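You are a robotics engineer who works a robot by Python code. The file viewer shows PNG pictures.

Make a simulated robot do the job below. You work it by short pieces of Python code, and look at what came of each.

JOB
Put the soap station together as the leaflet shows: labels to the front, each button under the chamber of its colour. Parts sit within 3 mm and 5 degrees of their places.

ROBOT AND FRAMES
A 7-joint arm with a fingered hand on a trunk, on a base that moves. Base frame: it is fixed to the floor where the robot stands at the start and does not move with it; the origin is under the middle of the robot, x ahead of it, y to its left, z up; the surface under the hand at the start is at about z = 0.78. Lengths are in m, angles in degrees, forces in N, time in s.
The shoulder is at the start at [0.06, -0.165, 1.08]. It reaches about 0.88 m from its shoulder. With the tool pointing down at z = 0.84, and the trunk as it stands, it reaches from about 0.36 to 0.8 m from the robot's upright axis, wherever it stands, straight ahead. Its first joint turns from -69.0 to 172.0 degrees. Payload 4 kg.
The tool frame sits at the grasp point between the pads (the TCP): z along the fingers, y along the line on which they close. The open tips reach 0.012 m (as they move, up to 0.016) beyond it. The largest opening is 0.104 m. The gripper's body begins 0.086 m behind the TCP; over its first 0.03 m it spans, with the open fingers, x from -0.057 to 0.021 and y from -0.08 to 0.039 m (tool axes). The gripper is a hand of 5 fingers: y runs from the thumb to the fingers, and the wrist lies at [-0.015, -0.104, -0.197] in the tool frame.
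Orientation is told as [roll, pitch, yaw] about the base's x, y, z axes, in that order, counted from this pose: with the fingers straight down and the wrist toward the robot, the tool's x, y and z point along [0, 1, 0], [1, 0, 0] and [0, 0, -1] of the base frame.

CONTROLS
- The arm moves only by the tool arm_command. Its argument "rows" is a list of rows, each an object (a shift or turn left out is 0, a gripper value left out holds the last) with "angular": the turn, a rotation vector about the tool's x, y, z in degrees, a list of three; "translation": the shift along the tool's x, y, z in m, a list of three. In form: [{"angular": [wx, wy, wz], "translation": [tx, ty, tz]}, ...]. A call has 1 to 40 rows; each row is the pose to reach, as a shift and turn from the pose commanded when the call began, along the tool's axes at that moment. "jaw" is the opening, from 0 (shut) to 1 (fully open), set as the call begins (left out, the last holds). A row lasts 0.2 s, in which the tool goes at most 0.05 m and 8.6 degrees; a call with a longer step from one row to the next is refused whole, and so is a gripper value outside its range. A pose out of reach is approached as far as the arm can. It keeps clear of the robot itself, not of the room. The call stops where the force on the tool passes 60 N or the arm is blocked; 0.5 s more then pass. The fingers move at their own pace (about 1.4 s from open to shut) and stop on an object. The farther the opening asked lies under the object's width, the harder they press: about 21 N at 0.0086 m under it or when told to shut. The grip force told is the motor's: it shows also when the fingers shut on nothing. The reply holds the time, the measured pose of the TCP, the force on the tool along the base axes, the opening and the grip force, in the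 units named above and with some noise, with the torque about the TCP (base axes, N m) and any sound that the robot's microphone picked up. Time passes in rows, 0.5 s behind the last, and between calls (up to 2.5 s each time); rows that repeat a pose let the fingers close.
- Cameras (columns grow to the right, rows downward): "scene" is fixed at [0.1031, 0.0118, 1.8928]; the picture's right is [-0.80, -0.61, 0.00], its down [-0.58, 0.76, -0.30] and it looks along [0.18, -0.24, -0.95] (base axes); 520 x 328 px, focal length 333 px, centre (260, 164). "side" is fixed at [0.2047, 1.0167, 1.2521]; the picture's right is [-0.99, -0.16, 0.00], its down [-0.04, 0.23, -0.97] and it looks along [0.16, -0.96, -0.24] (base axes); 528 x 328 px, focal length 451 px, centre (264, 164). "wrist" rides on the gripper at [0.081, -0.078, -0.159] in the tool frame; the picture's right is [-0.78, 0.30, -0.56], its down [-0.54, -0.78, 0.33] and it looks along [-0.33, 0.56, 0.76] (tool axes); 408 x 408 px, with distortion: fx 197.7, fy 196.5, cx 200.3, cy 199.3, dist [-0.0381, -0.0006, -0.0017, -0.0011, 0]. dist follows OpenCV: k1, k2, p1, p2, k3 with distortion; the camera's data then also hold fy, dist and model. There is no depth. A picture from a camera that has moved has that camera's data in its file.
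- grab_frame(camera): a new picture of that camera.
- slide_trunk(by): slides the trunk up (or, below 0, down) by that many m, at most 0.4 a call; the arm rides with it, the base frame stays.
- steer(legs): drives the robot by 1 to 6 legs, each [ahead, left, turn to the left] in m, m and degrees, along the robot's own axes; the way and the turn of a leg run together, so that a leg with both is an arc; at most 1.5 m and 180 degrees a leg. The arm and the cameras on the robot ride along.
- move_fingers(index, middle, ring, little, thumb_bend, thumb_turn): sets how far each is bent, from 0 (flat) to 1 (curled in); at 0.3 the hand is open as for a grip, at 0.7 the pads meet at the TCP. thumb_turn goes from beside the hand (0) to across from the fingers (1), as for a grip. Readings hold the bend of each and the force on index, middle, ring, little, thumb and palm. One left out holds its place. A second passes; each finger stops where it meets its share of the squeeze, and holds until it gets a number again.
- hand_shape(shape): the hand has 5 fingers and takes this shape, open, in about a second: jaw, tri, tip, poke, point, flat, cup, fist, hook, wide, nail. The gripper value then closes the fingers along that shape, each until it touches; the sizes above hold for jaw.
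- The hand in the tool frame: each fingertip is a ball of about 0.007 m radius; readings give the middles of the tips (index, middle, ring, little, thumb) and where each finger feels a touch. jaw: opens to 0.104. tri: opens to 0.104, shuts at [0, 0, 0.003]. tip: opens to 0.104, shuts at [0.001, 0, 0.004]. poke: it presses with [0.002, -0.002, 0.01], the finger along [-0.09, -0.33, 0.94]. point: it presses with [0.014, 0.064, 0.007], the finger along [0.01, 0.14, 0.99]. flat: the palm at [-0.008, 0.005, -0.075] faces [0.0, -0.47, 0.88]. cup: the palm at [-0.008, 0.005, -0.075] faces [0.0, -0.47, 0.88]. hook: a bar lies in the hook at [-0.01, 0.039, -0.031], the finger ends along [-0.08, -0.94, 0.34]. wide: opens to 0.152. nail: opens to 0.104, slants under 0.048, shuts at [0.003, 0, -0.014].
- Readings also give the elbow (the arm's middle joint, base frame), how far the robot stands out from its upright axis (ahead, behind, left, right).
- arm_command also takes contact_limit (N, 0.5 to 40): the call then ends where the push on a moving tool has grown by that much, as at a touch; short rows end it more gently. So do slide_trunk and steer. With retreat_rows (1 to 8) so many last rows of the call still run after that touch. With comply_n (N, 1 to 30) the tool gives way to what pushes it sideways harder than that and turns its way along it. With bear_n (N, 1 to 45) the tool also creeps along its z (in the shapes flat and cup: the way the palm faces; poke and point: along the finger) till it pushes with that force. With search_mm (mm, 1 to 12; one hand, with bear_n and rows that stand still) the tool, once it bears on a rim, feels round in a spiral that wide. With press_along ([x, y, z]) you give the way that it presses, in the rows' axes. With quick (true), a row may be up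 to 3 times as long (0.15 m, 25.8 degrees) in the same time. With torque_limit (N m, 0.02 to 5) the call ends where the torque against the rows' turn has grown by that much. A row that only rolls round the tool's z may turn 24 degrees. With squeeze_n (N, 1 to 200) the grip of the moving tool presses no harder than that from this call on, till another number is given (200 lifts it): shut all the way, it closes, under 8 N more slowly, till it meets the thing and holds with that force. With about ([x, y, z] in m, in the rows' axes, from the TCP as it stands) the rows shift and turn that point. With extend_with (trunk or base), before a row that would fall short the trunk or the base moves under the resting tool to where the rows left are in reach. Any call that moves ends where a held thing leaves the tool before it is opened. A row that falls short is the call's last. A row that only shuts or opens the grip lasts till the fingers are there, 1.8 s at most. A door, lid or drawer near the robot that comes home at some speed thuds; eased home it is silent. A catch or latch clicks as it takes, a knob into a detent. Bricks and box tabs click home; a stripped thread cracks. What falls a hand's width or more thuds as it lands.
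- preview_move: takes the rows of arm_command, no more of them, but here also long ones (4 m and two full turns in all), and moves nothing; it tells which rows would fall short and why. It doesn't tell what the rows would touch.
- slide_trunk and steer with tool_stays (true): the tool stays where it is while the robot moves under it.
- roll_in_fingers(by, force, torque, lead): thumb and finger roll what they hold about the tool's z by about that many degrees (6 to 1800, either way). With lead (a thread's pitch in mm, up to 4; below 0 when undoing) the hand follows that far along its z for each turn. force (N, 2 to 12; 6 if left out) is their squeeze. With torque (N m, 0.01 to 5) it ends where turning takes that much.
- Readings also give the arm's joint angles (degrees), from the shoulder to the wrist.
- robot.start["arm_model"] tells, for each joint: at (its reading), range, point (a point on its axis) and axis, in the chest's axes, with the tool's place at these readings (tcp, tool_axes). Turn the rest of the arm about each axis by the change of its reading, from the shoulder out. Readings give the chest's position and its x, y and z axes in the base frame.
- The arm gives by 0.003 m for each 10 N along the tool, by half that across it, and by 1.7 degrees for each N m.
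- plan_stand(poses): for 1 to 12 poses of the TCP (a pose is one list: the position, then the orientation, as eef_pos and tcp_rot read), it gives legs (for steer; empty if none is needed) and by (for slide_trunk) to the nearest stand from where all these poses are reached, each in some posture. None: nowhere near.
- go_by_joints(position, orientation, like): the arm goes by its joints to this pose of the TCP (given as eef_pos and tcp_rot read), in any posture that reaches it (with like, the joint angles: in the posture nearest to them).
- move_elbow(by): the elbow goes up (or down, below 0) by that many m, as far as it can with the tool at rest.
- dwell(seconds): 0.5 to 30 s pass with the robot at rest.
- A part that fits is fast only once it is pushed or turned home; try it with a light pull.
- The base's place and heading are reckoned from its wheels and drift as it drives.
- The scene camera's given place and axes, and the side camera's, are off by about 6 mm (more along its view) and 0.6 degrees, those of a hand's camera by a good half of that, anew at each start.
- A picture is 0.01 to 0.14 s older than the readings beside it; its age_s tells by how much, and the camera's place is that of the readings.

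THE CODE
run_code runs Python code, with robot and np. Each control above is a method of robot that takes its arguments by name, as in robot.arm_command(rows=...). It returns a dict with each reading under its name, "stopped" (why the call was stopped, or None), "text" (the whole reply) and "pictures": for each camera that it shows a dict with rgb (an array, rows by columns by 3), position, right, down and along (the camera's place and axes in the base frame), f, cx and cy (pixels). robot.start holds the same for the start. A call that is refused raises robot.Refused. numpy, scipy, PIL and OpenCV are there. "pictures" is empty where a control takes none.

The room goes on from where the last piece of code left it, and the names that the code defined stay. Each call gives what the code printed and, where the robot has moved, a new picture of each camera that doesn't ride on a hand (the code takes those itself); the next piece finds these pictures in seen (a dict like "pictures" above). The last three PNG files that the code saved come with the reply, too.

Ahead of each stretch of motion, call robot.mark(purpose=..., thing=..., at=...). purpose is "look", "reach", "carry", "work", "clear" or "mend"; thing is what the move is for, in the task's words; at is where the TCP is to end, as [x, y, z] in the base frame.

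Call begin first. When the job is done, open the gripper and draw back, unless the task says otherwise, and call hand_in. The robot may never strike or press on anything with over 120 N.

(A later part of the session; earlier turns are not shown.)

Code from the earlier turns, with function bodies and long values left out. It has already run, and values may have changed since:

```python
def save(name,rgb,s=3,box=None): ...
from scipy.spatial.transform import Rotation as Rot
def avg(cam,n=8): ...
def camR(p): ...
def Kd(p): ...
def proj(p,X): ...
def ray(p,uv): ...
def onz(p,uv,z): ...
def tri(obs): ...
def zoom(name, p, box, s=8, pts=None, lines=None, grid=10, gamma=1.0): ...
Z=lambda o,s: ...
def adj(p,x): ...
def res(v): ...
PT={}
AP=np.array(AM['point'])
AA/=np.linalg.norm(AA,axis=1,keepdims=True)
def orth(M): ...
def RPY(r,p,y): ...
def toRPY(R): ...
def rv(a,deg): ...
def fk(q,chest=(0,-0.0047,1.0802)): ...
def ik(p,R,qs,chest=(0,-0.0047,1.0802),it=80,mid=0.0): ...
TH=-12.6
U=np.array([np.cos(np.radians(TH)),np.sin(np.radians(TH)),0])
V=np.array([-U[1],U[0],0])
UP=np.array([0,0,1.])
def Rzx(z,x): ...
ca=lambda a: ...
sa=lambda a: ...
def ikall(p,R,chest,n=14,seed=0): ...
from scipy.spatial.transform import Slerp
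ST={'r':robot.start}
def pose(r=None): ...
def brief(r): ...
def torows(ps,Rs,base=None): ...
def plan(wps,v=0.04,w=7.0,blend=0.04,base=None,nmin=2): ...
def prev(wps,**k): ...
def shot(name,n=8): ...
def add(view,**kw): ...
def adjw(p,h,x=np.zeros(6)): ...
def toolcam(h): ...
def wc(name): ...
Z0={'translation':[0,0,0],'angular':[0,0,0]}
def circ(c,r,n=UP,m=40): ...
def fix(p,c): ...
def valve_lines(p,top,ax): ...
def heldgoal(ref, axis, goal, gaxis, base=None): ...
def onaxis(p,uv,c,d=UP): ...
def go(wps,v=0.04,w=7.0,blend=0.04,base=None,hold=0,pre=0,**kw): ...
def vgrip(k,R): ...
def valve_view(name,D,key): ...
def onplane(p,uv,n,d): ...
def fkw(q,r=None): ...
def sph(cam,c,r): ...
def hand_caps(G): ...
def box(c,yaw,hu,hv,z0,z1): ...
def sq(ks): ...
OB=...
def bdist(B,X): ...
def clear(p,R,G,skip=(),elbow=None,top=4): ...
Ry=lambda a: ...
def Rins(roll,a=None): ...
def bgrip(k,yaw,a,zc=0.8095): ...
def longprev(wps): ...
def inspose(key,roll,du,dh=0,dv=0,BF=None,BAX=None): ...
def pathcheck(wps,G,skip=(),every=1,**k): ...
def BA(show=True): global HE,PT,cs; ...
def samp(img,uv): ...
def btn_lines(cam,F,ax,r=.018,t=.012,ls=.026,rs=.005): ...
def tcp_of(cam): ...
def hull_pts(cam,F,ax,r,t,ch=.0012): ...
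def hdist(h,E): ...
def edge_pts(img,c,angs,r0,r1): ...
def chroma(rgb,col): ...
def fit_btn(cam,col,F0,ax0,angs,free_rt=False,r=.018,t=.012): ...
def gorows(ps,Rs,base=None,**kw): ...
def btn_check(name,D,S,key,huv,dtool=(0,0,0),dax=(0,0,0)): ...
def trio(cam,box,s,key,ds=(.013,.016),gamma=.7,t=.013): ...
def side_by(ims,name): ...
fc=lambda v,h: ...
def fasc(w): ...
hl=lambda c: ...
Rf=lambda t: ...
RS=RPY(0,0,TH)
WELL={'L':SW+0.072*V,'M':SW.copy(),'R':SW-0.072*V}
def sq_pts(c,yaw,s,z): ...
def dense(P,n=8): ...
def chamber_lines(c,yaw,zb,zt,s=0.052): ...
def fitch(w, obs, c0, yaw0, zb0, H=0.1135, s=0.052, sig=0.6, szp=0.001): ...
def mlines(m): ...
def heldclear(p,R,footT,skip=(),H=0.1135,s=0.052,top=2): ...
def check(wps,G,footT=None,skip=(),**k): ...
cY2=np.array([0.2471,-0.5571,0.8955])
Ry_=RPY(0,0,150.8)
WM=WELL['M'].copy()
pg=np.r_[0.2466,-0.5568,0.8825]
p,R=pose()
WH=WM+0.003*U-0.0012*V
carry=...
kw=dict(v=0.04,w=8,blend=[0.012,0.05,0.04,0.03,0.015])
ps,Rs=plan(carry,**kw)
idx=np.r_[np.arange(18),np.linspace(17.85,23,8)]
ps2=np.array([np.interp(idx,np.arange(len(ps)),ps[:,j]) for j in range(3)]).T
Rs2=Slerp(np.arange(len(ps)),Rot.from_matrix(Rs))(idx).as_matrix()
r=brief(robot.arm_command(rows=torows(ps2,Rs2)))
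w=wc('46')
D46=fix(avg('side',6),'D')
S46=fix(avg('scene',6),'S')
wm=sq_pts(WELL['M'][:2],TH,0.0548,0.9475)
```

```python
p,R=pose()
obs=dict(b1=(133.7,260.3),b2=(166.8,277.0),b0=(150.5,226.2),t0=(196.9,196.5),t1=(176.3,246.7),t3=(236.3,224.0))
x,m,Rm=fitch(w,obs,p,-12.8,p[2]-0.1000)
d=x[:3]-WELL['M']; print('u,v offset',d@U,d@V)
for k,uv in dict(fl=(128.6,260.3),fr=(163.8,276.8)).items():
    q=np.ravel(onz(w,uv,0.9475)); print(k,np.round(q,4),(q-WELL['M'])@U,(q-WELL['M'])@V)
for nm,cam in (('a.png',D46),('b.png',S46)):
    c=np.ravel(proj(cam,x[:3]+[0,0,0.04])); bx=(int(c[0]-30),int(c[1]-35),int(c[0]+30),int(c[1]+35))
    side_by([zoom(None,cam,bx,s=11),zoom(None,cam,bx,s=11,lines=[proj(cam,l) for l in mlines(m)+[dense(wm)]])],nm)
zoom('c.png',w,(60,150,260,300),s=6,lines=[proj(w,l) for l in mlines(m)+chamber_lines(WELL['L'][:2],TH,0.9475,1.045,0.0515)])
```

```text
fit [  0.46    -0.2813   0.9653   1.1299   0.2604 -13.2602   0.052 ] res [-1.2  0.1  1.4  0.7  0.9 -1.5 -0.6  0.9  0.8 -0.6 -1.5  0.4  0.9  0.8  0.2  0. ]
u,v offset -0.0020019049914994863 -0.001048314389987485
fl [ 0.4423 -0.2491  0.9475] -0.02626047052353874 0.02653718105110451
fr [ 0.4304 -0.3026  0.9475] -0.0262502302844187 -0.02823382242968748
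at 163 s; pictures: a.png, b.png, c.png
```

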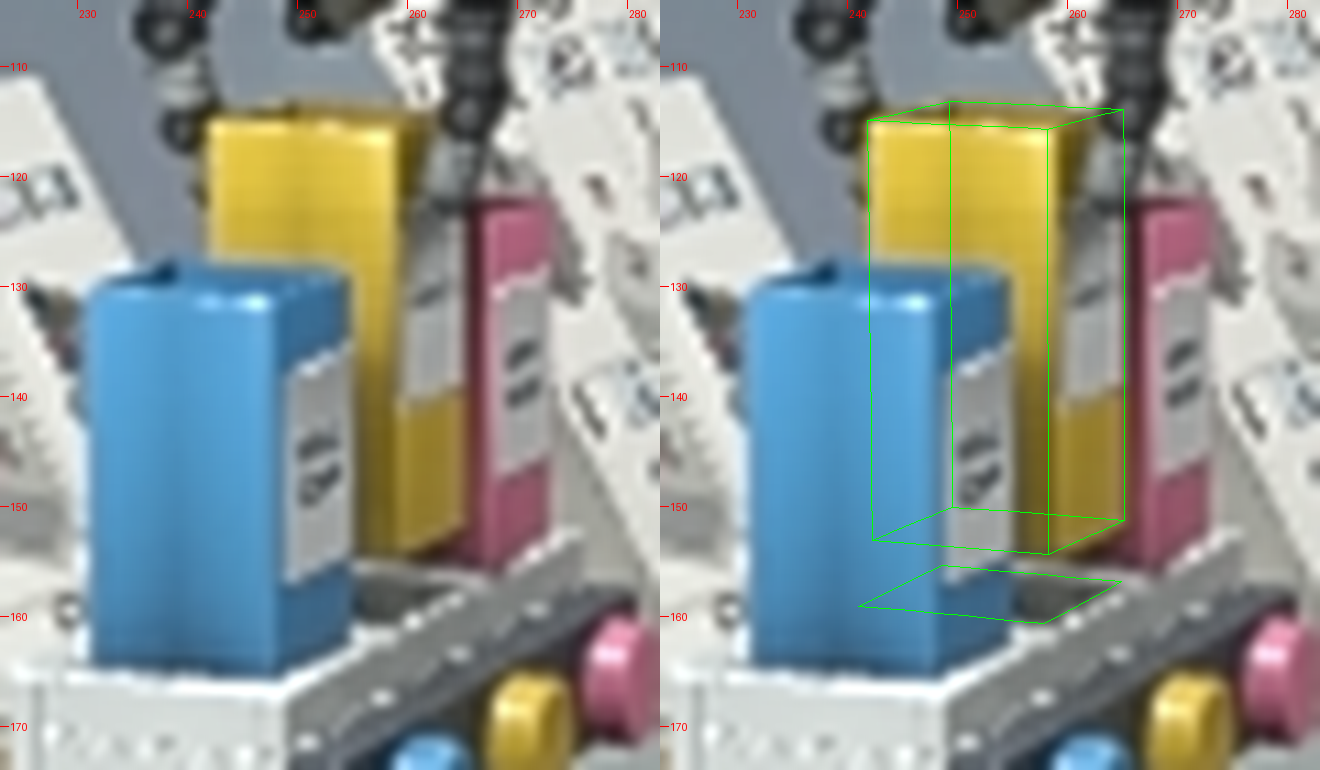

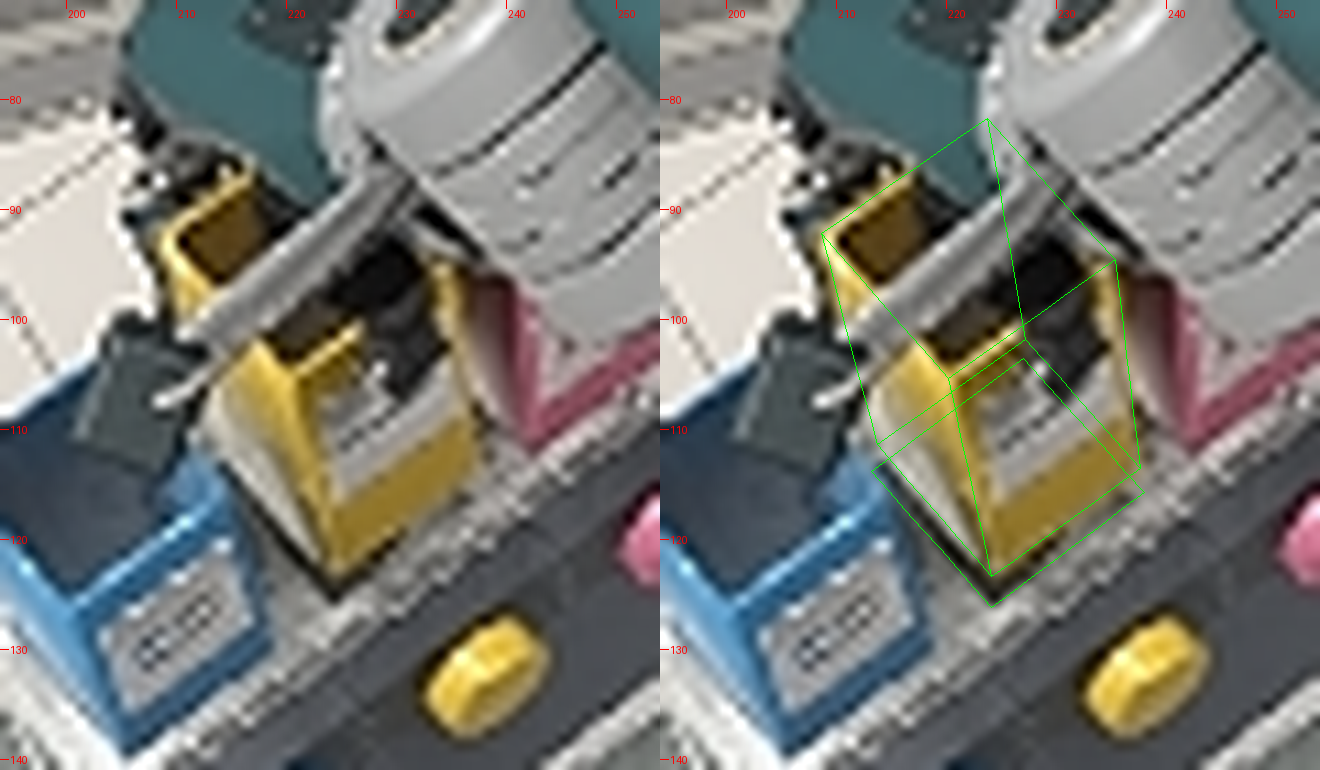

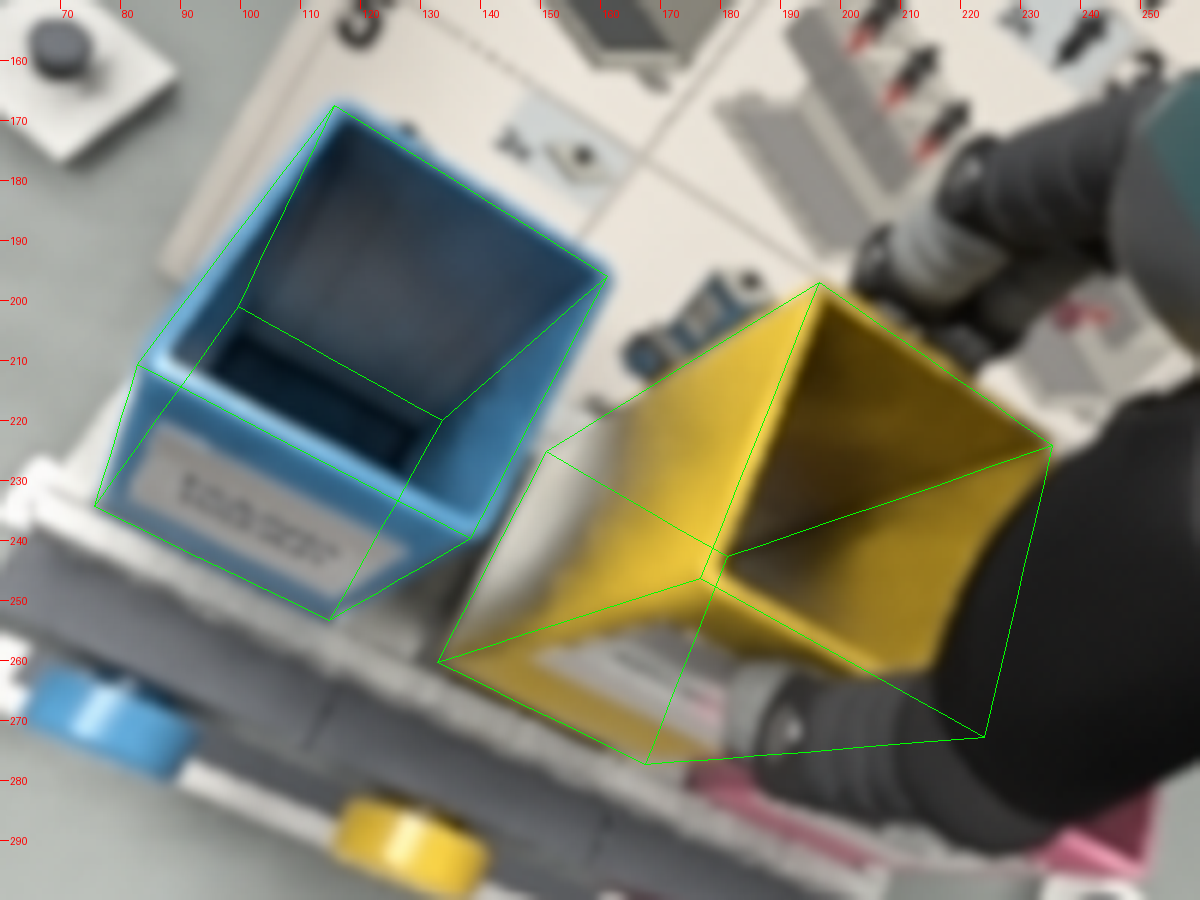

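```python
p,R=pose(); foot=x[:3].copy()
dR=rv(UP,0.5)@Rot.from_rotvec(np.radians([-0.8,-0.2,0])).as_matrix()
gfoot=foot+0.0031*U+0.0003*V
pg=gfoot+dR@(p-foot); Rg=dR@R
print(pg,toRPY(Rg))
r=go([(pg+[0,0,-0.007],Rg),(pg+[0,0,-0.039],Rg)],v=0.004,w=1.0,blend=0.003,contact_limit=9)
shot('47'); D47=fix(avg('side',6),'D'); S47=fix(avg('scene',6),'S')
w=wc('47')
L=sum([chamber_lines(WELL[k][:2],TH,0.9475,1.045,0.0515) for k in 'LMR'],[])
zoom('a.png',w,(60,140,270,310),s=6,lines=[proj(w,l) for l in L[1::6]])
bx=(220,105,290,175)
side_by([zoom(None,D47,bx,s=9),zoom(None,D47,bx,s=9,lines=[proj(D47,l) for l in L[1::6]])],'b.png')
```

```text
[ 0.4655 -0.2801  1.0644] [ -0.8358  -0.5722 -12.295 ]
t 166.0 pos [0.468, -0.2824, 1.03] rot [-0.9, -0.6, -12.4] F [-1.4, 0.4, 2.3] gap 0.0474 grip 10.4 stop stopped in row 12: the force on the tool changed by as much as was asked; the commanded pose now lies on the row's line, as far along as the tool got
   q [-29.4, 128.4, 5.7, 129.5, 47.8, -41.6, 99.0] elbow [0.1814, -0.4314, 1.4427] ff [5.3, 4.2, 0.0, 0.0, 10.4, 0.0]
   * touch: [[0.0093, 0.0251, 0.004], [-0.0095, 0.0246, 0.004], -, -, [0.0004, -0.0289, 0.0033]]
   * joints allow a turn about the tool's z of: [110.0, -360.0]
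at 166 s; pictures: scene, side, a.png, b.png
```

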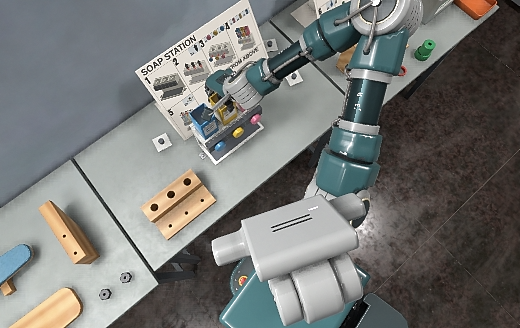

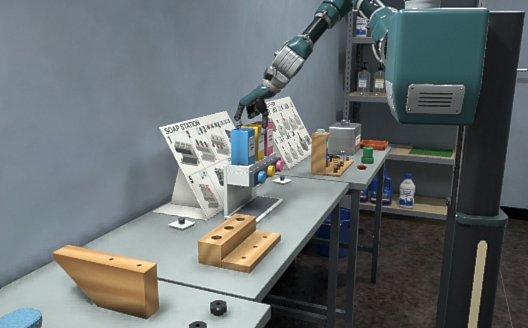

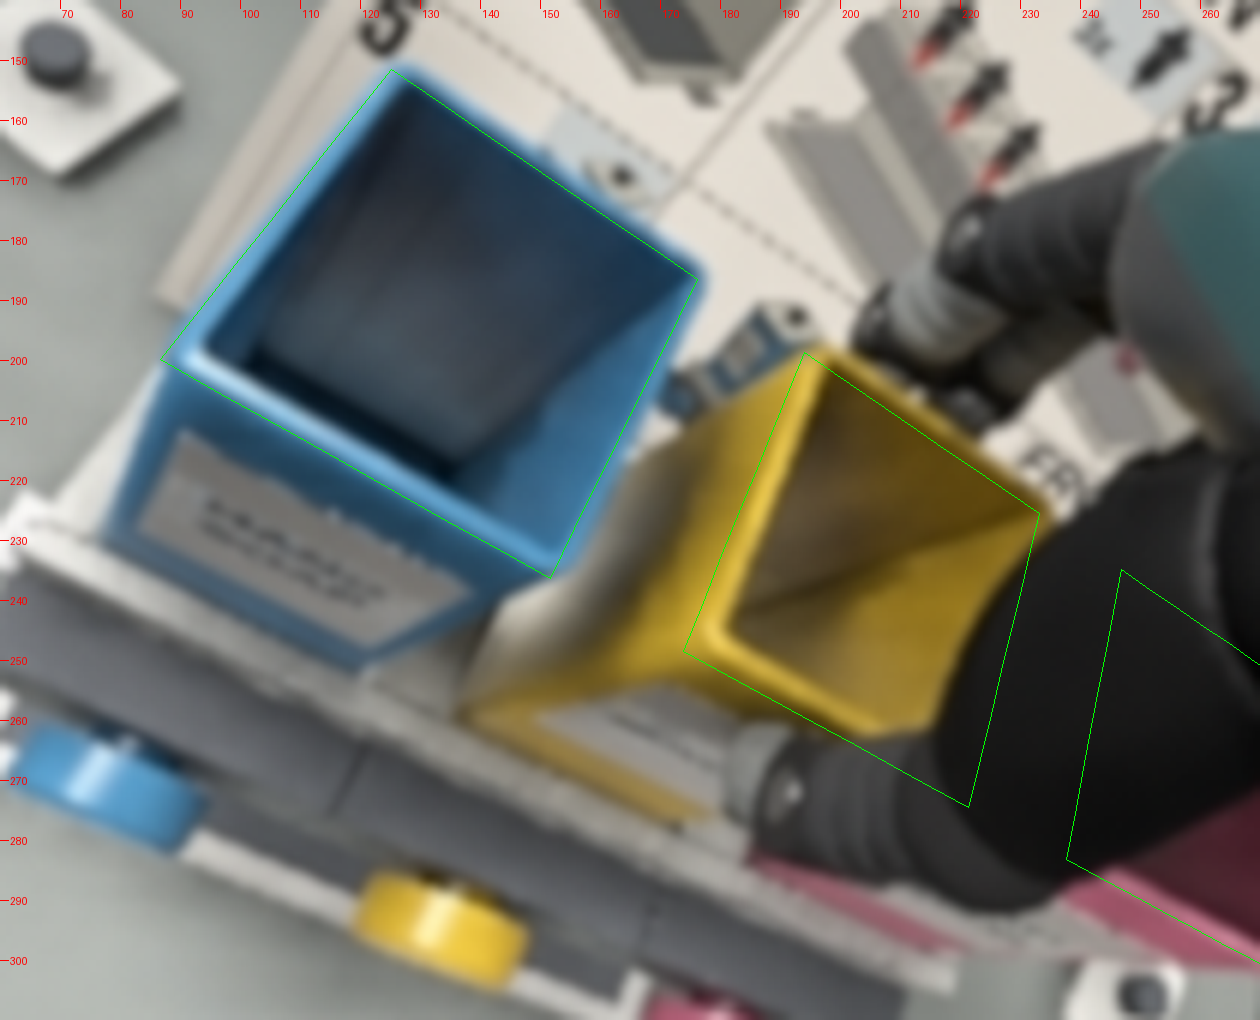

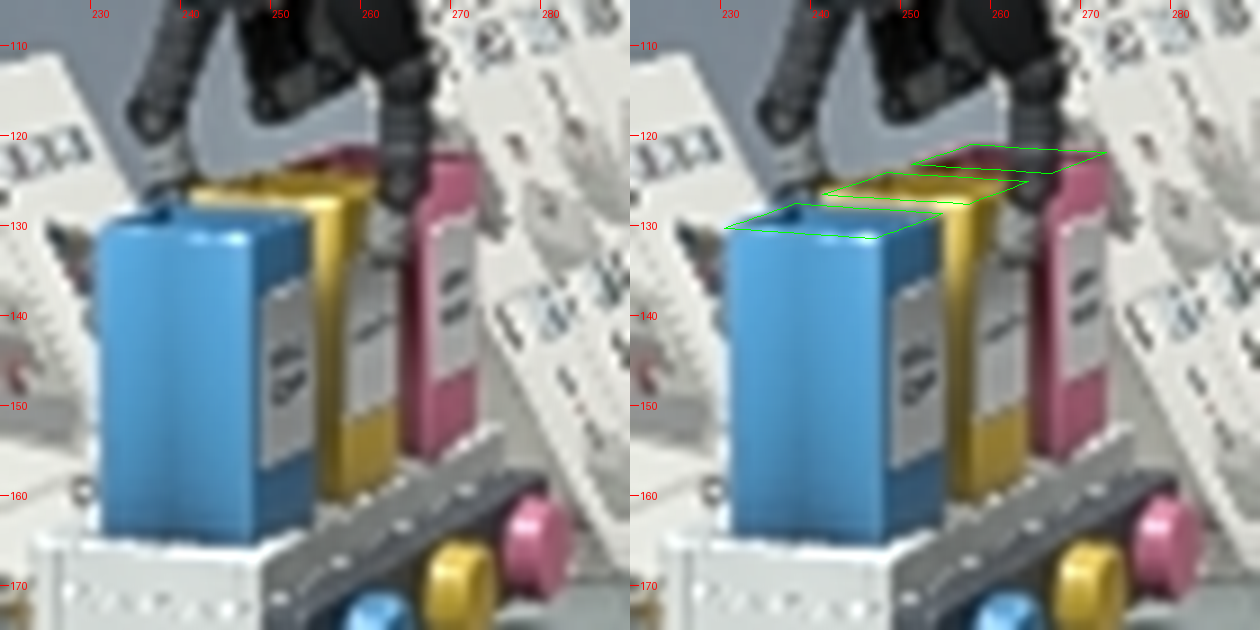

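```python
OB['yel']=box(WELL['M'],TH,0.026,0.026,0.93,1.0455)
lb=np.array([0.5285,-0.3695,0.782])
for i,(z0,z1) in enumerate([(0.782,0.83),(0.83,0.88),(0.88,0.93),(0.93,0.98)]):
    u0=(z1-0.782)*0.56; OB['stand%d'%i]=box(lb+U*(u0+0.17)/2,TH,(0.17-u0)/2,0.21,z0,z1)
kA=np.array([0.6325,-0.1108,0.8045])
ch=ST['r']['chest position']; q0=np.array(ST['r']['joint angles'],float)
def follow(wps,q,base=None,**k):
    ps,Rs=plan(wps,base=base,**k); out=[]
    for p,R in zip(ps,Rs):
        q,e,el=ik(p,R,q,ch,mid=0.02); out.append((p,R,q,e,el))
    return out
for yaw in (-10,-30,-45,-60,-75,-90,-105):
    for tilt in (0,8):
        Rk=rv(U,-tilt)@RPY(0,0,yaw)
        o=follow([([0.468,-0.2824,1.09],RS),([0.6,-0.09,1.09],Rk),(kA,Rk)],q0,v=0.05,w=8)
        p,R,q,e,el=o[-1]
        print(yaw,tilt,np.round(q),round(e,3),np.round(el,2),clear(p,R,0.031,skip=('table',),elbow=el,top=3))
zoom('a.png',D47,(150,100,260,240),s=7)
zoom('b.png',S47,(130,60,220,170),s=9)
```

```text
-10 0 [-66. 147. -50. 144. -23.  31. 172.] 0.297 [ 0.11 -0.5   1.28] [(-28.0, 'fore', 'blue'), (6.6, 'palmL', 'leaf'), (9.8, 'palmL', 'stand2')]
-10 8 [-66. 147. -55. 136. -29.  48. 172.] 0.311 [ 0.11 -0.5   1.28] [(-9.0, 'fore', 'blue'), (18.7, 'palmL', 'leaf'), (20.8, 'lit3', 'leaf')]
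-30 0 [-66. 147. -43. 144.  -6.  24. 172.] 0.316 [ 0.11 -0.5   1.28] [(-8.7, 'fore', 'blue'), (-2.1, 'palmL', 'leaf'), (0.0, 'lit3', 'leaf')]
-30 8 [-66. 147. -44. 144. -11.  20. 172.] 0.328 [ 0.11 -0.5   1.28] [(-2.1, 'fore', 'blue'), (10.3, 'palmL', 'leaf'), (12.2, 'lit3', 'leaf')]
-45 0 [-66. 147. -39. 141.   6.  20. 172.] 0.336 [ 0.11 -0.5   1.28] [(-3.9, 'fore', 'blue'), (0.8, 'palmL', 'leaf'), (1.2, 'lit3', 'leaf')]
-45 8 [-66. 147. -39. 143.   1.  15. 172.] 0.35 [ 0.11 -0.5   1.28] [(10.0, 'fore', 'blue'), (10.6, 'lit3', 'leaf'), (11.6, 'lit', 'leaf')]
-60 0 [-66. 147. -37. 136.  17.  18. 172.] 0.361 [ 0.11 -0.5   1.29] [(6.0, 'lit3', 'leaf'), (7.0, 'lit', 'leaf'), (7.3, 'fore', 'blue')]
-60 8 [-66. 147. -36. 139.  12.  12. 172.] 0.377 [ 0.11 -0.5   1.29] [(10.9, 'fore', 'blue'), (14.0, 'lit3', 'leaf'), (15.0, 'lit', 'leaf')]
-75 0 [-66. 147. -36. 130.  29.  16. 172.] 0.39 [ 0.11 -0.5   1.29] [(8.6, 'fore', 'blue'), (11.7, 'ring3', 'leaf'), (12.0, 'mid3', 'leaf')]
-75 8 [-66. 147. -34. 133.  23.  11. 172.] 0.407 [ 0.11 -0.5   1.29] [(9.0, 'fore', 'blue'), (17.9, 'mid3', 'stand1'), (18.4, 'mid3', 'leaf')]
-90 0 [-66. 147. -37. 123.  40.  17. 172.] 0.421 [ 0.11 -0.5   1.29] [(8.0, 'fore', 'blue'), (8.9, 'mid3', 'leaf'), (10.6, 'mid2', 'leaf')]
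-90 8 [-66. 147. -34. 126.  34.  11. 172.] 0.441 [ 0.11 -0.5   1.29] [(11.0, 'fore', 'blue'), (14.2, 'mid3', 'leaf'), (15.8, 'mid2', 'leaf')]
-105 0 [-66. 147. -41. 116.  53.  20. 172.] 0.452 [ 0.11 -0.5   1.28] [(9.7, 'fore', 'blue'), (10.0, 'mid3', 'leaf'), (11.6, 'mid2', 'leaf')]
-105 8 [-66. 147. -37. 118.  47.  13. 172.] 0.474 [ 0.11 -0.5   1.29] [(13.8, 'fore', 'blue'), (15.8, 'mid3', 'leaf'), (17.4, 'mid2', 'leaf')]
at 166 s; pictures: a.png, b.png
```

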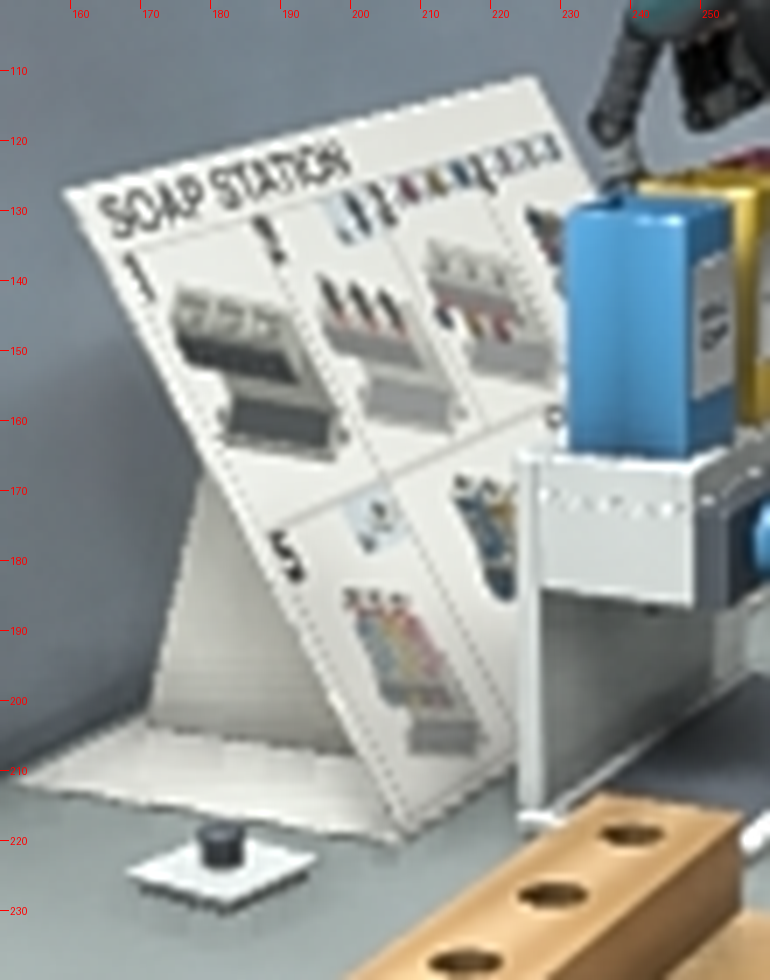

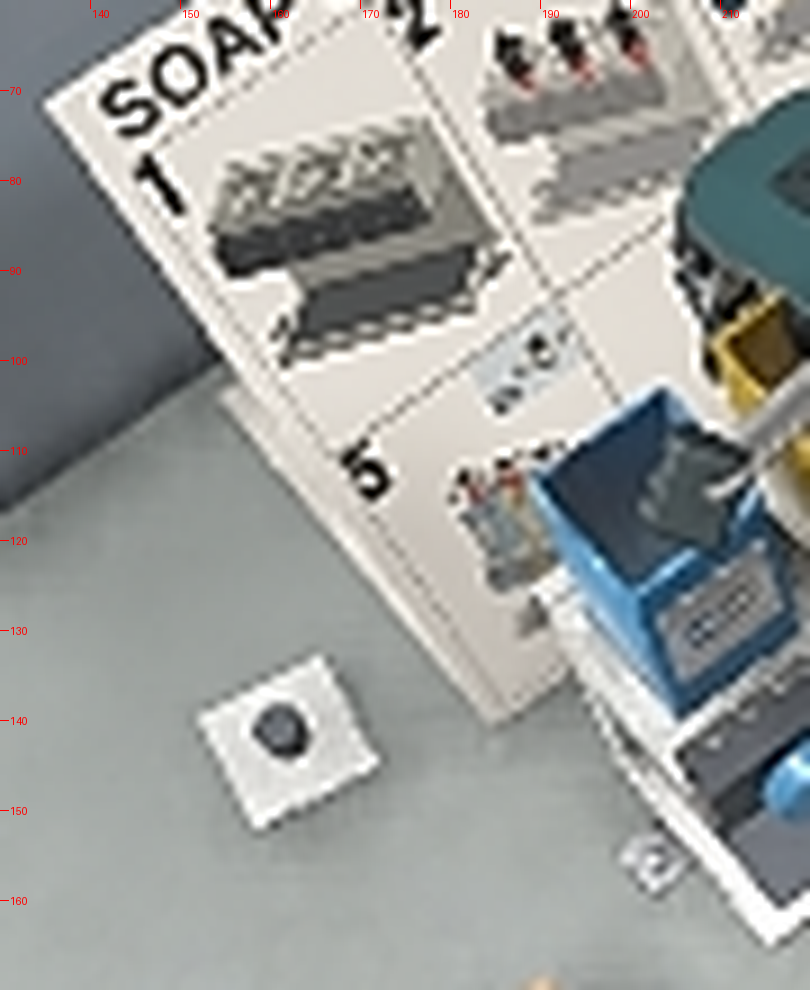

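```python
for i in range(4): OB.pop('stand%d'%i)
OB['lfoot']=box(lb+U*0.085,TH,0.085,0.212,0.78,0.786)
OB['fin']=box(lb+U*0.13,TH,0.04,0.01,0.78,0.93)
def swivel(p,R,chest,G,skip=('table',),show=True):
    sols=ikall(p,R,chest,n=40)
    return sols
s=ikall(kA,RPY(0,0,-70),ch,n=30); print(s)
```

```text
[(np.float64(23.162213954867525), array([  73.2308,   35.7298,  115.5419,   68.3269,   76.3561,   25.0229, -148.8378]), array([ 0.3902, -0.0788,  1.2508])), (np.float64(22.563888510703578), array([  73.2618,   34.9659,  114.0518,   68.3265,   78.2288,   25.7   , -149.4361]), array([ 0.3892, -0.075 ,  1.251 ])), (np.float64(22.357160024791938), array([  73.2675,   34.7121,  113.5557,   68.3263,   78.8573,   25.9216, -149.6428]), array([ 0.3888, -0.0737,  1.251 ])), (np.float64(21.050366156659692), array([  73.2545,   33.2091,  110.6064,   68.3253,   82.6466,   27.1976, -150.9496]), array([ 0.3866, -0.0661,  1.2508])), (np.float64(19.925049822391486), array([  73.1873,   32.0323,  108.2762,   68.3246,   85.7024,   28.1516, -152.075 ]), array([ 0.3847, -0.0602,  1.2504])), (np.float64(18.06753391688315), array([  22.9651,   18.2332,  -31.5749,   68.3219, -126.5112,    4.416 ,  153.9325]), array([0.2667, 0.0042, 1.0515])), (np.float64(15.94527489154072), array([  19.2139,   24.3719,  -47.0819,   68.3249, -113.6795,   -2.6814,  156.0547]), array([ 0.2632, -0.024 ,  1.0287])), (np.float64(15.499272277776697), array([  18.8353,   25.3484,  -49.2721,   68.3254, -111.7874,   -3.6891,  156.5007]), array([ 0.2631, -0.0287,  1.0259])), (np.float64(15.383920368984604), array([  18.7484,   25.5921,  -49.8104,   68.3255, -111.3191,   -3.9363,  156.6161]), array([ 0.2631, -0.0298,  1.0252])), (np.float64(14.107465760533273), array([  18.0183,   28.0959,  -55.1821,   68.3266, -106.5712,   -6.3834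,  157.8925]), array([ 0.2634, -0.0419,  1.0189])), (np.float64(12.955252059253638), array([  17.6268,   30.1246,  -59.3636,   68.3275, -102.7803,   -8.2499,  159.0447]), array([ 0.2641, -0.0519,  1.0147])), (np.float64(9.703328568792728), array([ 17.3366,  35.0836, -69.2014,  68.3296, -93.5377, -12.4085, 162.2967]), array([ 0.2675, -0.0767,  1.0076])), (np.float64(3.087637243889901), array([ 67.0605,  17.5826,  74.7425,  68.3446, -47.0862, 111.9124,   5.4928]), array([0.3514, 0.0079, 1.2223])), (np.float64(2.9800664884223096), array([ 68.1624,  18.871 ,  78.4442,  68.344 , -52.2732, 112.0199,   8.2006]), array([0.3553, 0.0022, 1.227 ])), (np.float64(2.807032356450378), array([ 68.8912,  19.8423,  81.0812,  68.3435, -56.0182, 112.193 ,  10.1444]), array([ 0.3581, -0.0022,  1.2301])), (np.float64(2.5303504131968424), array([ 69.6152,  20.9277,  83.8981,  68.3429, -60.0508, 112.4696,  12.2191]), array([ 0.3611, -0.0071,  1.2333])), (np.float64(2.5116959727017303), array([ 69.6547,  20.991 ,  84.0585,  68.3429, -60.2811, 112.4883,  12.3368]), array([ 0.3613, -0.0074,  1.2335])), (np.float64(2.4980748399336363), array([ 69.683 ,  21.0366,  84.1739,  68.3429, -60.4469, 112.5019,  12.4215]), array([ 0.3614, -0.0076,  1.2336])), (np.float64(2.279737731033819), array([ 62.3431,  13.6399,  61.2023,  68.3463, -29.1736, 112.7203,  -3.7813]), array([0.3371, 0.0248, 1.2035])), (np.float64(1.8778498018322551), array([ 61.1643,  12.9265,  58.1796,  68.3465, -25.4542, 113.1222,  -5.6497]), array([0.334 , 0.0278, 1.1991])), (np.float64(1.6112541831458174), array([ 60.4577,  12.5377,  56.4135,  68.3466, -23.3322, 113.3887,  -6.7008]), array([0.3323, 0.0294, 1.1964])), (np.float64(1.5582771243380336), array([ 60.3225,  12.4664,  56.0792,  68.3466, -22.9348, 113.4417,  -6.8963]), array([0.3319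, 0.0297, 1.1959])), (np.float64(1.3569721192589839), array([ 59.8222,  12.2108,  54.8509,  68.3467, -21.4863, 113.643 ,  -7.6052]), array([0.3307, 0.0308, 1.194 ])), (np.float64(0.653598391353583), array([ 58.2005,  11.4665,  50.9592,  68.3469, -17.0171, 114.3464,  -9.7516]), array([0.3268, 0.0338, 1.1881])), (np.float64(0.21384943259492672), array([ 57.259 ,  11.0885,  48.754 ,  68.347 , -14.5646, 114.7862, -10.8999]), array([0.3247, 0.0353, 1.1846])), (np.float64(0.0), array([  29.5154,   58.0405, -122.0297,   68.3385,  -40.2379,  -22.3766, -172.    ]), array([ 0.3194, -0.196 ,  1.0437])), (np.float64(0.0), array([ 59.5053,  12.0628,  54.0906,  68.3131, 159.3722,  33.2441, 172.    ]), array([0.3299, 0.0314, 1.1929])), (np.float64(0.0), array([ 59.5053,  12.0628,  54.0906,  68.3131, 159.3722,  33.2441, 172.    ]), array([0.3299, 0.0314, 1.1929]))]
at 166 s; pictures: none, as the robot has not moved
```

```python
am=robot.start['arm_model']; print(am if not isinstance(am,dict) else list(am.keys()))
js=am['joints'] if isinstance(am,dict) and 'joints' in am else am
q0=np.array([j['at'] for j in js],float); print(q0)
qn=np.array(ST['r']['joint angles'],float); print(np.round(fk(qn,ch)[0],4),pose()[0])
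for yaw in (-30,-45,-60,-75,-90,-105):
    for tilt in (0,8):
        Rk=rv(U,-tilt)@RPY(0,0,yaw)
        o=follow([([0.468,-0.2824,1.09],RS),([0.6,-0.09,1.09],Rk),(kA,Rk)],qn,v=0.05,w=8)
        p,R,q,e,el=o[-1]
        print(yaw,tilt,np.round(q),round(e,3),np.round(el,2),clear(p,R,0.031,skip=('table','lfoot'),elbow=el,top=3))
```

```text
['at', 'range', 'point', 'axis', 'slides', 'tcp', 'tool_axes']
Traceback (most recent call last):
  File "code95", line 3, in <module>
    q0=np.array([j['at'] for j in js],float); print(q0)
                 ~^^^^^^
TypeError: string indices must be integers, not 'str'
at 166 s; pictures: none, as the robot has not moved
```

```python
q0=np.array(am['at'],float); print(q0)
qn=np.array(ST['r']['joint angles'],float); print(np.round(fk(qn,ch)[0],4),pose()[0])
for yaw in (-30,-45,-60,-75,-90,-105):
    for tilt in (0,8):
        Rk=rv(U,-tilt)@RPY(0,0,yaw)
        o=follow([([0.468,-0.2824,1.09],RS),([0.6,-0.09,1.09],Rk),(kA,Rk)],qn,v=0.05,w=8)
        p,R,q,e,el=o[-1]
        print(yaw,tilt,np.round(q),round(e,3),np.round(el,2),clear(p,R,0.031,skip=('table','lfoot'),elbow=el,top=3))
```

```text
[ -11.33   78.12   73.15  117.03   93.83 -115.12   17.13]
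[ 0.4673 -0.2803  1.0324] [ 0.468  -0.2824  1.03  ]
-30 0 [-66. 147.  27. 106.  47. -39. 127.] 0.161 [ 0.33 -0.34  1.37] [(-2.1, 'palmL', 'leaf'), (0.0, 'lit3', 'leaf'), (9.5, 'lit', 'leaf')]
-30 8 [-66. 147.  29. 106.  49. -44. 122.] 0.175 [ 0.33 -0.34  1.37] [(10.3, 'palmL', 'leaf'), (12.2, 'lit3', 'leaf'), (14.7, 'lit', 'leaf')]
-45 0 [-66. 147.  29. 106.  56. -45. 133.] 0.174 [ 0.33 -0.34  1.37] [(0.8, 'palmL', 'leaf'), (1.2, 'lit3', 'leaf'), (4.2, 'lit', 'leaf')]
-45 8 [-66. 147.  31. 106.  56. -51. 129.] 0.19 [ 0.33 -0.34  1.37] [(10.6, 'lit3', 'leaf'), (11.6, 'lit', 'leaf'), (12.4, 'palmL', 'leaf')]
-60 0 [-66. 147.  31. 105.  65. -50. 140.] 0.187 [ 0.33 -0.34  1.37] [(6.0, 'lit3', 'leaf'), (7.0, 'lit', 'leaf'), (9.1, 'ring3', 'leaf')]
-60 8 [-66. 147.  32. 105.  64. -56. 137.] 0.204 [ 0.33 -0.34  1.37] [(14.0, 'lit3', 'leaf'), (15.0, 'lit', 'leaf'), (18.6, 'ring3', 'leaf')]
-75 0 [-66. 147.  32. 104.  73. -54. 147.] 0.2 [ 0.33 -0.34  1.37] [(11.7, 'ring3', 'leaf'), (12.0, 'mid3', 'leaf'), (14.1, 'ring', 'leaf')]
-75 8 [-66. 147.  35.  99.  80. -58. 136.] 0.222 [ 0.33 -0.34  1.37] [(18.4, 'mid3', 'leaf'), (18.9, 'ring3', 'leaf'), (19.9, 'ring', 'leaf')]
-90 0 [-66. 147.  33. 100.  85. -57. 151.] 0.212 [ 0.33 -0.34  1.37] [(8.9, 'mid3', 'leaf'), (10.6, 'mid2', 'leaf'), (16.8, 'ring3', 'leaf')]
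-90 8 [-66. 147.  35.  97.  88. -62. 145.] 0.235 [ 0.33 -0.34  1.37] [(14.2, 'mid3', 'leaf'), (15.8, 'mid2', 'leaf'), (22.9, 'ring3', 'leaf')]
-105 0 [-66. 147.  34.  95.  99. -59. 152.] 0.225 [ 0.33 -0.34  1.37] [(10.0, 'mid3', 'leaf'), (11.6, 'mid2', 'leaf'), (15.8, 'palmI', 'leaf')]
-105 8 [-66. 147.  35.  95.  96. -64. 153.] 0.245 [ 0.33 -0.34  1.37] [(15.8, 'mid3', 'leaf'), (17.4, 'mid2', 'leaf'), (23.2, 'idx3', 'leaf')]
at 166 s; pictures: none, as the robot has not moved
```

```python
p,R=pose()
kB=np.array([0.4142,-0.6039,0.8045]); kC=np.array([0.576,-0.666,0.8045])
def pv(wps,**k):
    ps,Rs=plan(wps,**dict(dict(v=0.048,w=8.4),**k)); 
    if len(ps)>40: i=np.unique(np.round(np.linspace(0,len(ps)-1,40)).astype(int)); ps,Rs=ps[i],Rs[i]
    t=robot.preview_move(rows=torows(ps,Rs))['text']; print(len(ps),t.split('fingertips')[0].strip()); return ps,Rs
up=(np.r_[p[:2],1.08],R)
for yaw in (-45,-70):
    print('A',yaw); pv([up,([0.6,-0.09,1.08],RPY(0,0,yaw)),(kA,RPY(0,0,yaw))])
    print('A front',yaw); pv([up,([0.38,-0.27,1.07],RPY(0,0,10)),([0.35,-0.2,0.95],RPY(0,0,0)),([0.45,-0.05,0.93],RPY(0,0,-30)),([0.62,-0.09,0.86],RPY(0,0,yaw)),(kA,RPY(0,0,yaw))])
for yaw in (-27,0,30,63):
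    print('B',yaw); pv([up,([0.43,-0.45,1.08],RPY(0,0,yaw)),(kB+[0,0,0.08],RPY(0,0,yaw)),(kB,RPY(0,0,yaw))])
print(AP,AA)
```

```text
A -45
14 would fall short: row 7, 8, 9, 10, 11, 12, 13, 14 (row 7: joint 1, 2 at its end (1 is at the shoulder); short by 0.044 m and 6.0 degrees; another posture of the arm reaches the last pose; with extend_with the robot looks for a place from which the rows are in reach)
A front -45
18 would fall short: row 6, 7, 8, 9, 10 (row 6: joint 4 at its end (1 is at the shoulder); short by 0.034 m and 3.0 degrees; another posture of the arm reaches the last pose; with extend_with the robot looks for a place from which the rows are in reach)
A -70
16 would fall short: row 7, 8, 9, 10, 11, 12, 13, 14, 15, 16 (row 7: joint 1, 2 at its end (1 is at the shoulder); short by 0.005 m and 1.0 degrees; another posture of the arm reaches the last pose; with extend_with the robot looks for a place from which the rows are in reach)
A front -70
19 would fall short: row 6, 7, 8, 9, 10 (row 6: joint 4 at its end (1 is at the shoulder); short by 0.039 m and 3.0 degrees; another posture of the arm reaches the last pose; with extend_with the robot looks for a place from which the rows are in reach)
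B -27
14 every row is in reach
B 0
14 every row is in reach
B 30
15 every row is in reach
B 63
19 would fall short: row 18, 19 (row 18: the arm is stretched; short by 0.025 m and 0.0 degrees; the last pose is in reach with the trunk moved by -0.05 m; with extend_with the robot looks for a place from which the rows are in reach)
[[ 0.0593 -0.0906  0.0003]
 [ 0.0593 -0.1606  0.0006]
 [ 0.0552 -0.2605 -0.0196]
 [ 0.0549 -0.4974 -0.0494]
 [ 0.103  -0.4887  0.0428]
 [ 0.1977 -0.4294  0.2295]
 [ 0.2308 -0.4297  0.1856]] [[ 0.     -1.      0.0041]
 [-0.9806  0.0008  0.1959]
 [-0.0403 -0.9794 -0.1979]
 [-0.8829 -0.0578  0.4659]
 [ 0.435   0.2727  0.8581]
 [ 0.2353 -0.9543  0.1841]
 [ 0.6023 -0.0055 -0.7983]]
at 166 s; pictures: scene, side
```

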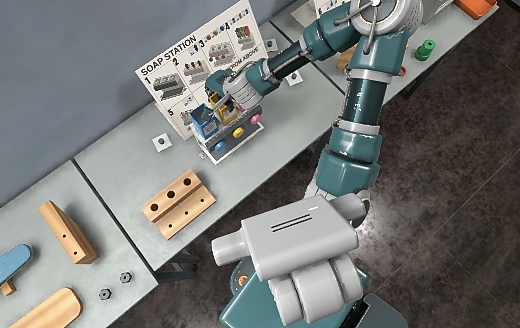

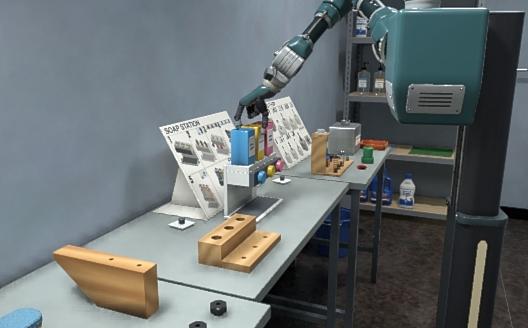

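```python
RB=RPY(0,0,8)
wps=[(np.r_[p[:2],1.079],R),([0.43,-0.47,1.075],RPY(0,0,0)),(kB+[0,0.01,0.12],RPY(0,0,6)),(kB+[0,0,0.045],RB)]
kw=dict(v=0.045,w=7,blend=[0.010,0.05,0.04])
check(wps,0.05,None,**kw)
```

```text
0 [ 0.468 -0.282  1.047] -12 [-26. 125.   7. 129.  53. -43.  92.] 0.0 0.319 [(-7.3, 'th1', 'yel')] 
1 [ 0.467 -0.288  1.078] -12 [-19. 123.   6. 129.  62. -45.  83.] 0.0 0.319 [(21.3, 'th1', 'yel')] 
2 [ 0.459 -0.329  1.078] -9 [ -7. 115.  -5. 127.  66. -44.  67.] 0.0 0.331 [(21.3, 'th1', 'pink')] 
3 [ 0.45  -0.37   1.077] -7 [  7. 112. -19. 123.  72. -40.  51.] 0.0 0.349 [(20.5, 'th1', 'pink')] 
4 [ 0.442 -0.411  1.076] -4 [ 15. 114. -31. 118.  83. -34.  34.] 0.0 0.373 [(28.9, 'idx1', 'pink')] 
5 [ 0.434 -0.452  1.071] -1 [ 21. 113. -39. 112.  96. -31.  15.] 0.0 0.401 [(57.7, 'idx1', 'pink')] 
6 [ 0.428 -0.487  1.051] 1 [ 28. 110. -48. 106. 103. -31.  -0.] 0.0 0.428 [(88.6, 'idx2', 'pink')] 
7 [ 0.424 -0.515  1.02 ] 2 [ 32. 107. -55. 100. 108. -30. -11.] 0.0 0.453 [(111.7, 'idx3', 'pink')] 
8 [ 0.421 -0.542  0.988] 3 [ 37. 103. -62.  94. 115. -29. -23.] 0.0 0.479 [(113.2, 'mid2', 'leaf')] 
9 [ 0.417 -0.568  0.955] 5 [ 41.  99. -69.  86. 124. -29. -36.] 0.0 0.508 [(95.4, 'mid2', 'leaf')] 
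10 [ 0.415 -0.59   0.92 ] 6 [ 43.  95. -75.  78. 134. -29. -50.] 0.0 0.536 [(79.3, 'mid2', 'leaf')] 
11 [ 0.414 -0.599  0.885] 7 [ 41.  91. -78.  73. 143. -28. -60.] 0.0 0.555 [(65.2, 'mid2', 'leaf')] 
12 [ 0.414 -0.602  0.861] 8 [ 37.  88. -76.  69. 148. -28. -66.] 0.0 0.567 [(55.8, 'mid2', 'leaf')] 
13 [ 0.414 -0.604  0.85 ] 8 [ 33.  86. -72.  66. 150. -28. -69.] 0.0 0.573 [(50.6, 'idx2', 'leaf')] 
every row is in reach
fingertips at the last pose, as now bent (base frame): [[0.441, -0.591, 0.846], [0.444, -0.609, 0.846], [0.412, -0.629, 0.916], [0.414, -0.641, 0.92], [0.379, -0.609, 0.847]]
at 166 s; pictures: scene, side
```

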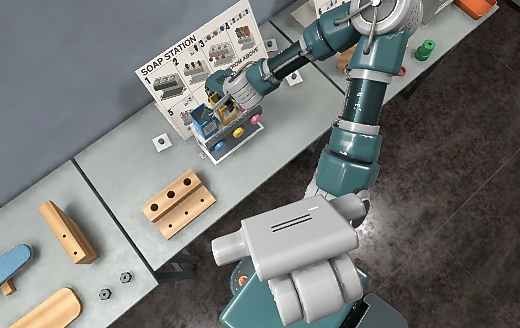

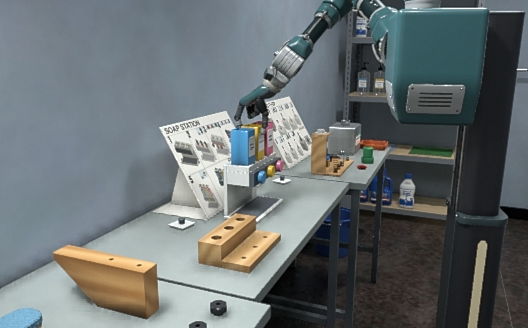

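```python
RB=RPY(0,0,30)
wps=[(np.r_[p[:2],1.079],R),([0.43,-0.43,1.076],RPY(0,0,26)),(kB+[0,0.01,0.13],RPY(0,0,30)),(kB+[0,0,0.045],RB)]
kw=dict(v=0.045,w=8,blend=[0.010,0.05,0.04])
check(wps,0.05,None,**kw)
longprev(wps+[(kB,RB),(kB+[0,0,0.05],RB),([0.43,-0.47,1.09],RPY(0,0,38)),([0.4622,-0.2808,1.09],RPY(0,0,44)),([0.4622,-0.2808,1.06],RPY(0,0,44))]);
```

```text
0 [ 0.468 -0.282  1.047] -12 [-26. 125.   7. 129.  53. -43.  92.] 0.0 0.319 [(-7.3, 'th1', 'yel')] 
1 [ 0.467 -0.287  1.078] -12 [-19. 123.   6. 129.  62. -45.  83.] 0.0 0.319 [(21.2, 'th1', 'yel')] 
2 [ 0.46  -0.314  1.078] -4 [ -9. 116.  -3. 127.  67. -41.  63.] 0.0 0.33 [(22.8, 'th1', 'pink')] 
3 [ 0.452 -0.343  1.078] 3 [  3. 113. -16. 123.  78. -35.  40.] 0.0 0.348 [(21.1, 'th1', 'pink')] 
4 [ 0.445 -0.373  1.077] 11 [ 13. 112. -26. 119.  95. -33.  13.] 0.0 0.372 [(21.0, 'idx1', 'pink')] 
5 [ 0.437 -0.402  1.075] 19 [ 24. 108. -36. 112. 109. -37. -12.] 0.0 0.4 [(18.6, 'idx1', 'pink')] 
6 [ 0.431 -0.434  1.065] 26 [ 33. 105. -45. 105. 119. -43. -32.] 0.0 0.432 [(27.6, 'idx1', 'pink')] 
7 [ 0.426 -0.47   1.042] 27 [ 38. 103. -53.  99. 124. -44. -42.] 0.0 0.459 [(52.5, 'idx2', 'pink')] 
8 [ 0.423 -0.502  1.014] 28 [ 41. 101. -59.  92. 128. -45. -52.] 0.0 0.487 [(81.7, 'idx3', 'pink')] 
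9 [ 0.42  -0.535  0.986] 29 [ 43.  98. -64.  84. 133. -46. -62.] 0.0 0.518 [(113.7, 'idx3', 'pink')] 
10 [ 0.417 -0.567  0.957] 29 [ 43.  94. -68.  74. 138. -49. -72.] 0.0 0.55 [(102.3, 'mid2', 'leaf')] 
11 [ 0.415 -0.592  0.922] 30 [ 40.  89. -68.  65. 143. -51. -80.] 0.0 0.579 [(82.8, 'mid2', 'leaf')] 
12 [ 0.414 -0.6    0.886] 30 [ 35.  85. -66.  58. 146. -51. -85.] 0.0 0.595 [(65.3, 'mid2', 'leaf')] 
13 [ 0.414 -0.602  0.862] 30 [ 30.  81. -60.  54. 146. -51. -88.] 0.0 0.605 [(53.8, 'mid2', 'leaf')] 
14 [ 0.414 -0.604  0.85 ] 30 [ 25.  79. -54.  52. 144. -52. -88.] 0.0 0.611 [(48.2, 'mid2', 'leaf')] 
every row is in reach
fingertips at the last pose, as now bent (base frame): [[0.434, -0.582, 0.846], [0.443, -0.597, 0.846], [0.422, -0.628, 0.916], [0.428, -0.638, 0.92], [0.383, -0.621, 0.847]]
every row is in reach
fingertips at the last pose, as now bent (base frame): [[0.476, -0.253, 1.056], [0.488, -0.266, 1.056], [0.475, -0.301, 1.126], [0.484, -0.31, 1.13], [0.436, -0.304, 1.057]]
at 166 s; pictures: scene, side
```

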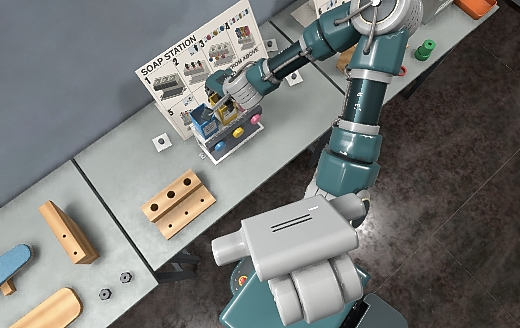

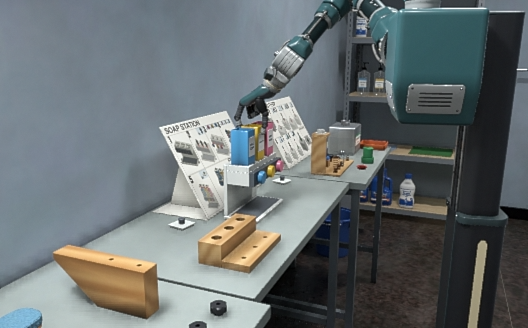

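```python
RB=RPY(0,0,27)
wps=[(np.r_[p[:2],1.079],R),([0.43,-0.43,1.076],RPY(0,0,24)),(kB+[0,0.01,0.13],RB),(kB+[0,0,0.04],RB)]
robot.mark(purpose='clear',thing='yellow chamber',at=[float(p[0]),float(p[1]),1.078])
ps,Rs=plan(wps,**kw)
ps=np.vstack([p,ps]); Rs=np.concatenate([[R],Rs]); k=3
r=brief(robot.arm_command(rows=torows(ps[:k],Rs[:k]),jaw=0.68)); ST['cmd']=(ps[k-1],Rs[k-1])
if not r['stopped']:
    robot.mark(purpose='reach',thing='lid',at=[float(v) for v in kB])
    r=go(wps[1:],v=0.045,w=8,blend=[0.05,0.04],base=ST['cmd'],jaw=0.34)
    shot('48'); w=wc('48'); D48=fix(avg('side',6),'D'); S48=fix(avg('scene',6),'S')
    LB=np.array([PT['lidB%d'%i] for i in (1,2,3,4,1)])
    zoom('a.png',w,(120,190,220,290),s=10)
    zoom('b.png',w,(0,0,408,408),s=2.4,grid=50,lines=[proj(w,dense(LB))])
    print(proj(w,LB),proj(w,kB))
```

```text
t 168.4 pos [0.4663, -0.2865, 1.0796] rot [-0.9, -0.6, -11.8] F [-0.7, -0.1, 0.0] gap 0.0713 grip 0.0 stop None
   q [-18.5, 132.3, 1.2, 129.9, 59.9, -37.5, 90.3] elbow [0.1523, -0.4167, 1.474] ff [0.0, 0.0, 0.0, 0.0, 0.0, 0.1]
   * joints allow a turn about the tool's z of: [120.0, -360.0]
t 173.0 pos [0.4133, -0.6034, 0.8456] rot [0.0, 0.0, 27.0] F [0.1, -0.2, 0.8] gap 0.0366 grip 0.1 stop None
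   q [1.3, 57.9, 15.3, 55.0, 89.8, -69.7, -72.6] elbow [0.0842, -0.4547, 1.0898] ff [0.0, 0.0, 0.1, 0.0, 0.1, 0.0]
   * joints allow a turn about the tool's z of: [200.0, -30.0]
[[191.0233 218.5123]
 [150.7925 223.0399]
 [158.9183 271.9062]
 [199.5826 260.3717]
 [191.0233 218.5123]] [[181.5972 240.9538]]
at 173 s; pictures: scene, side, a.png, b.png
```

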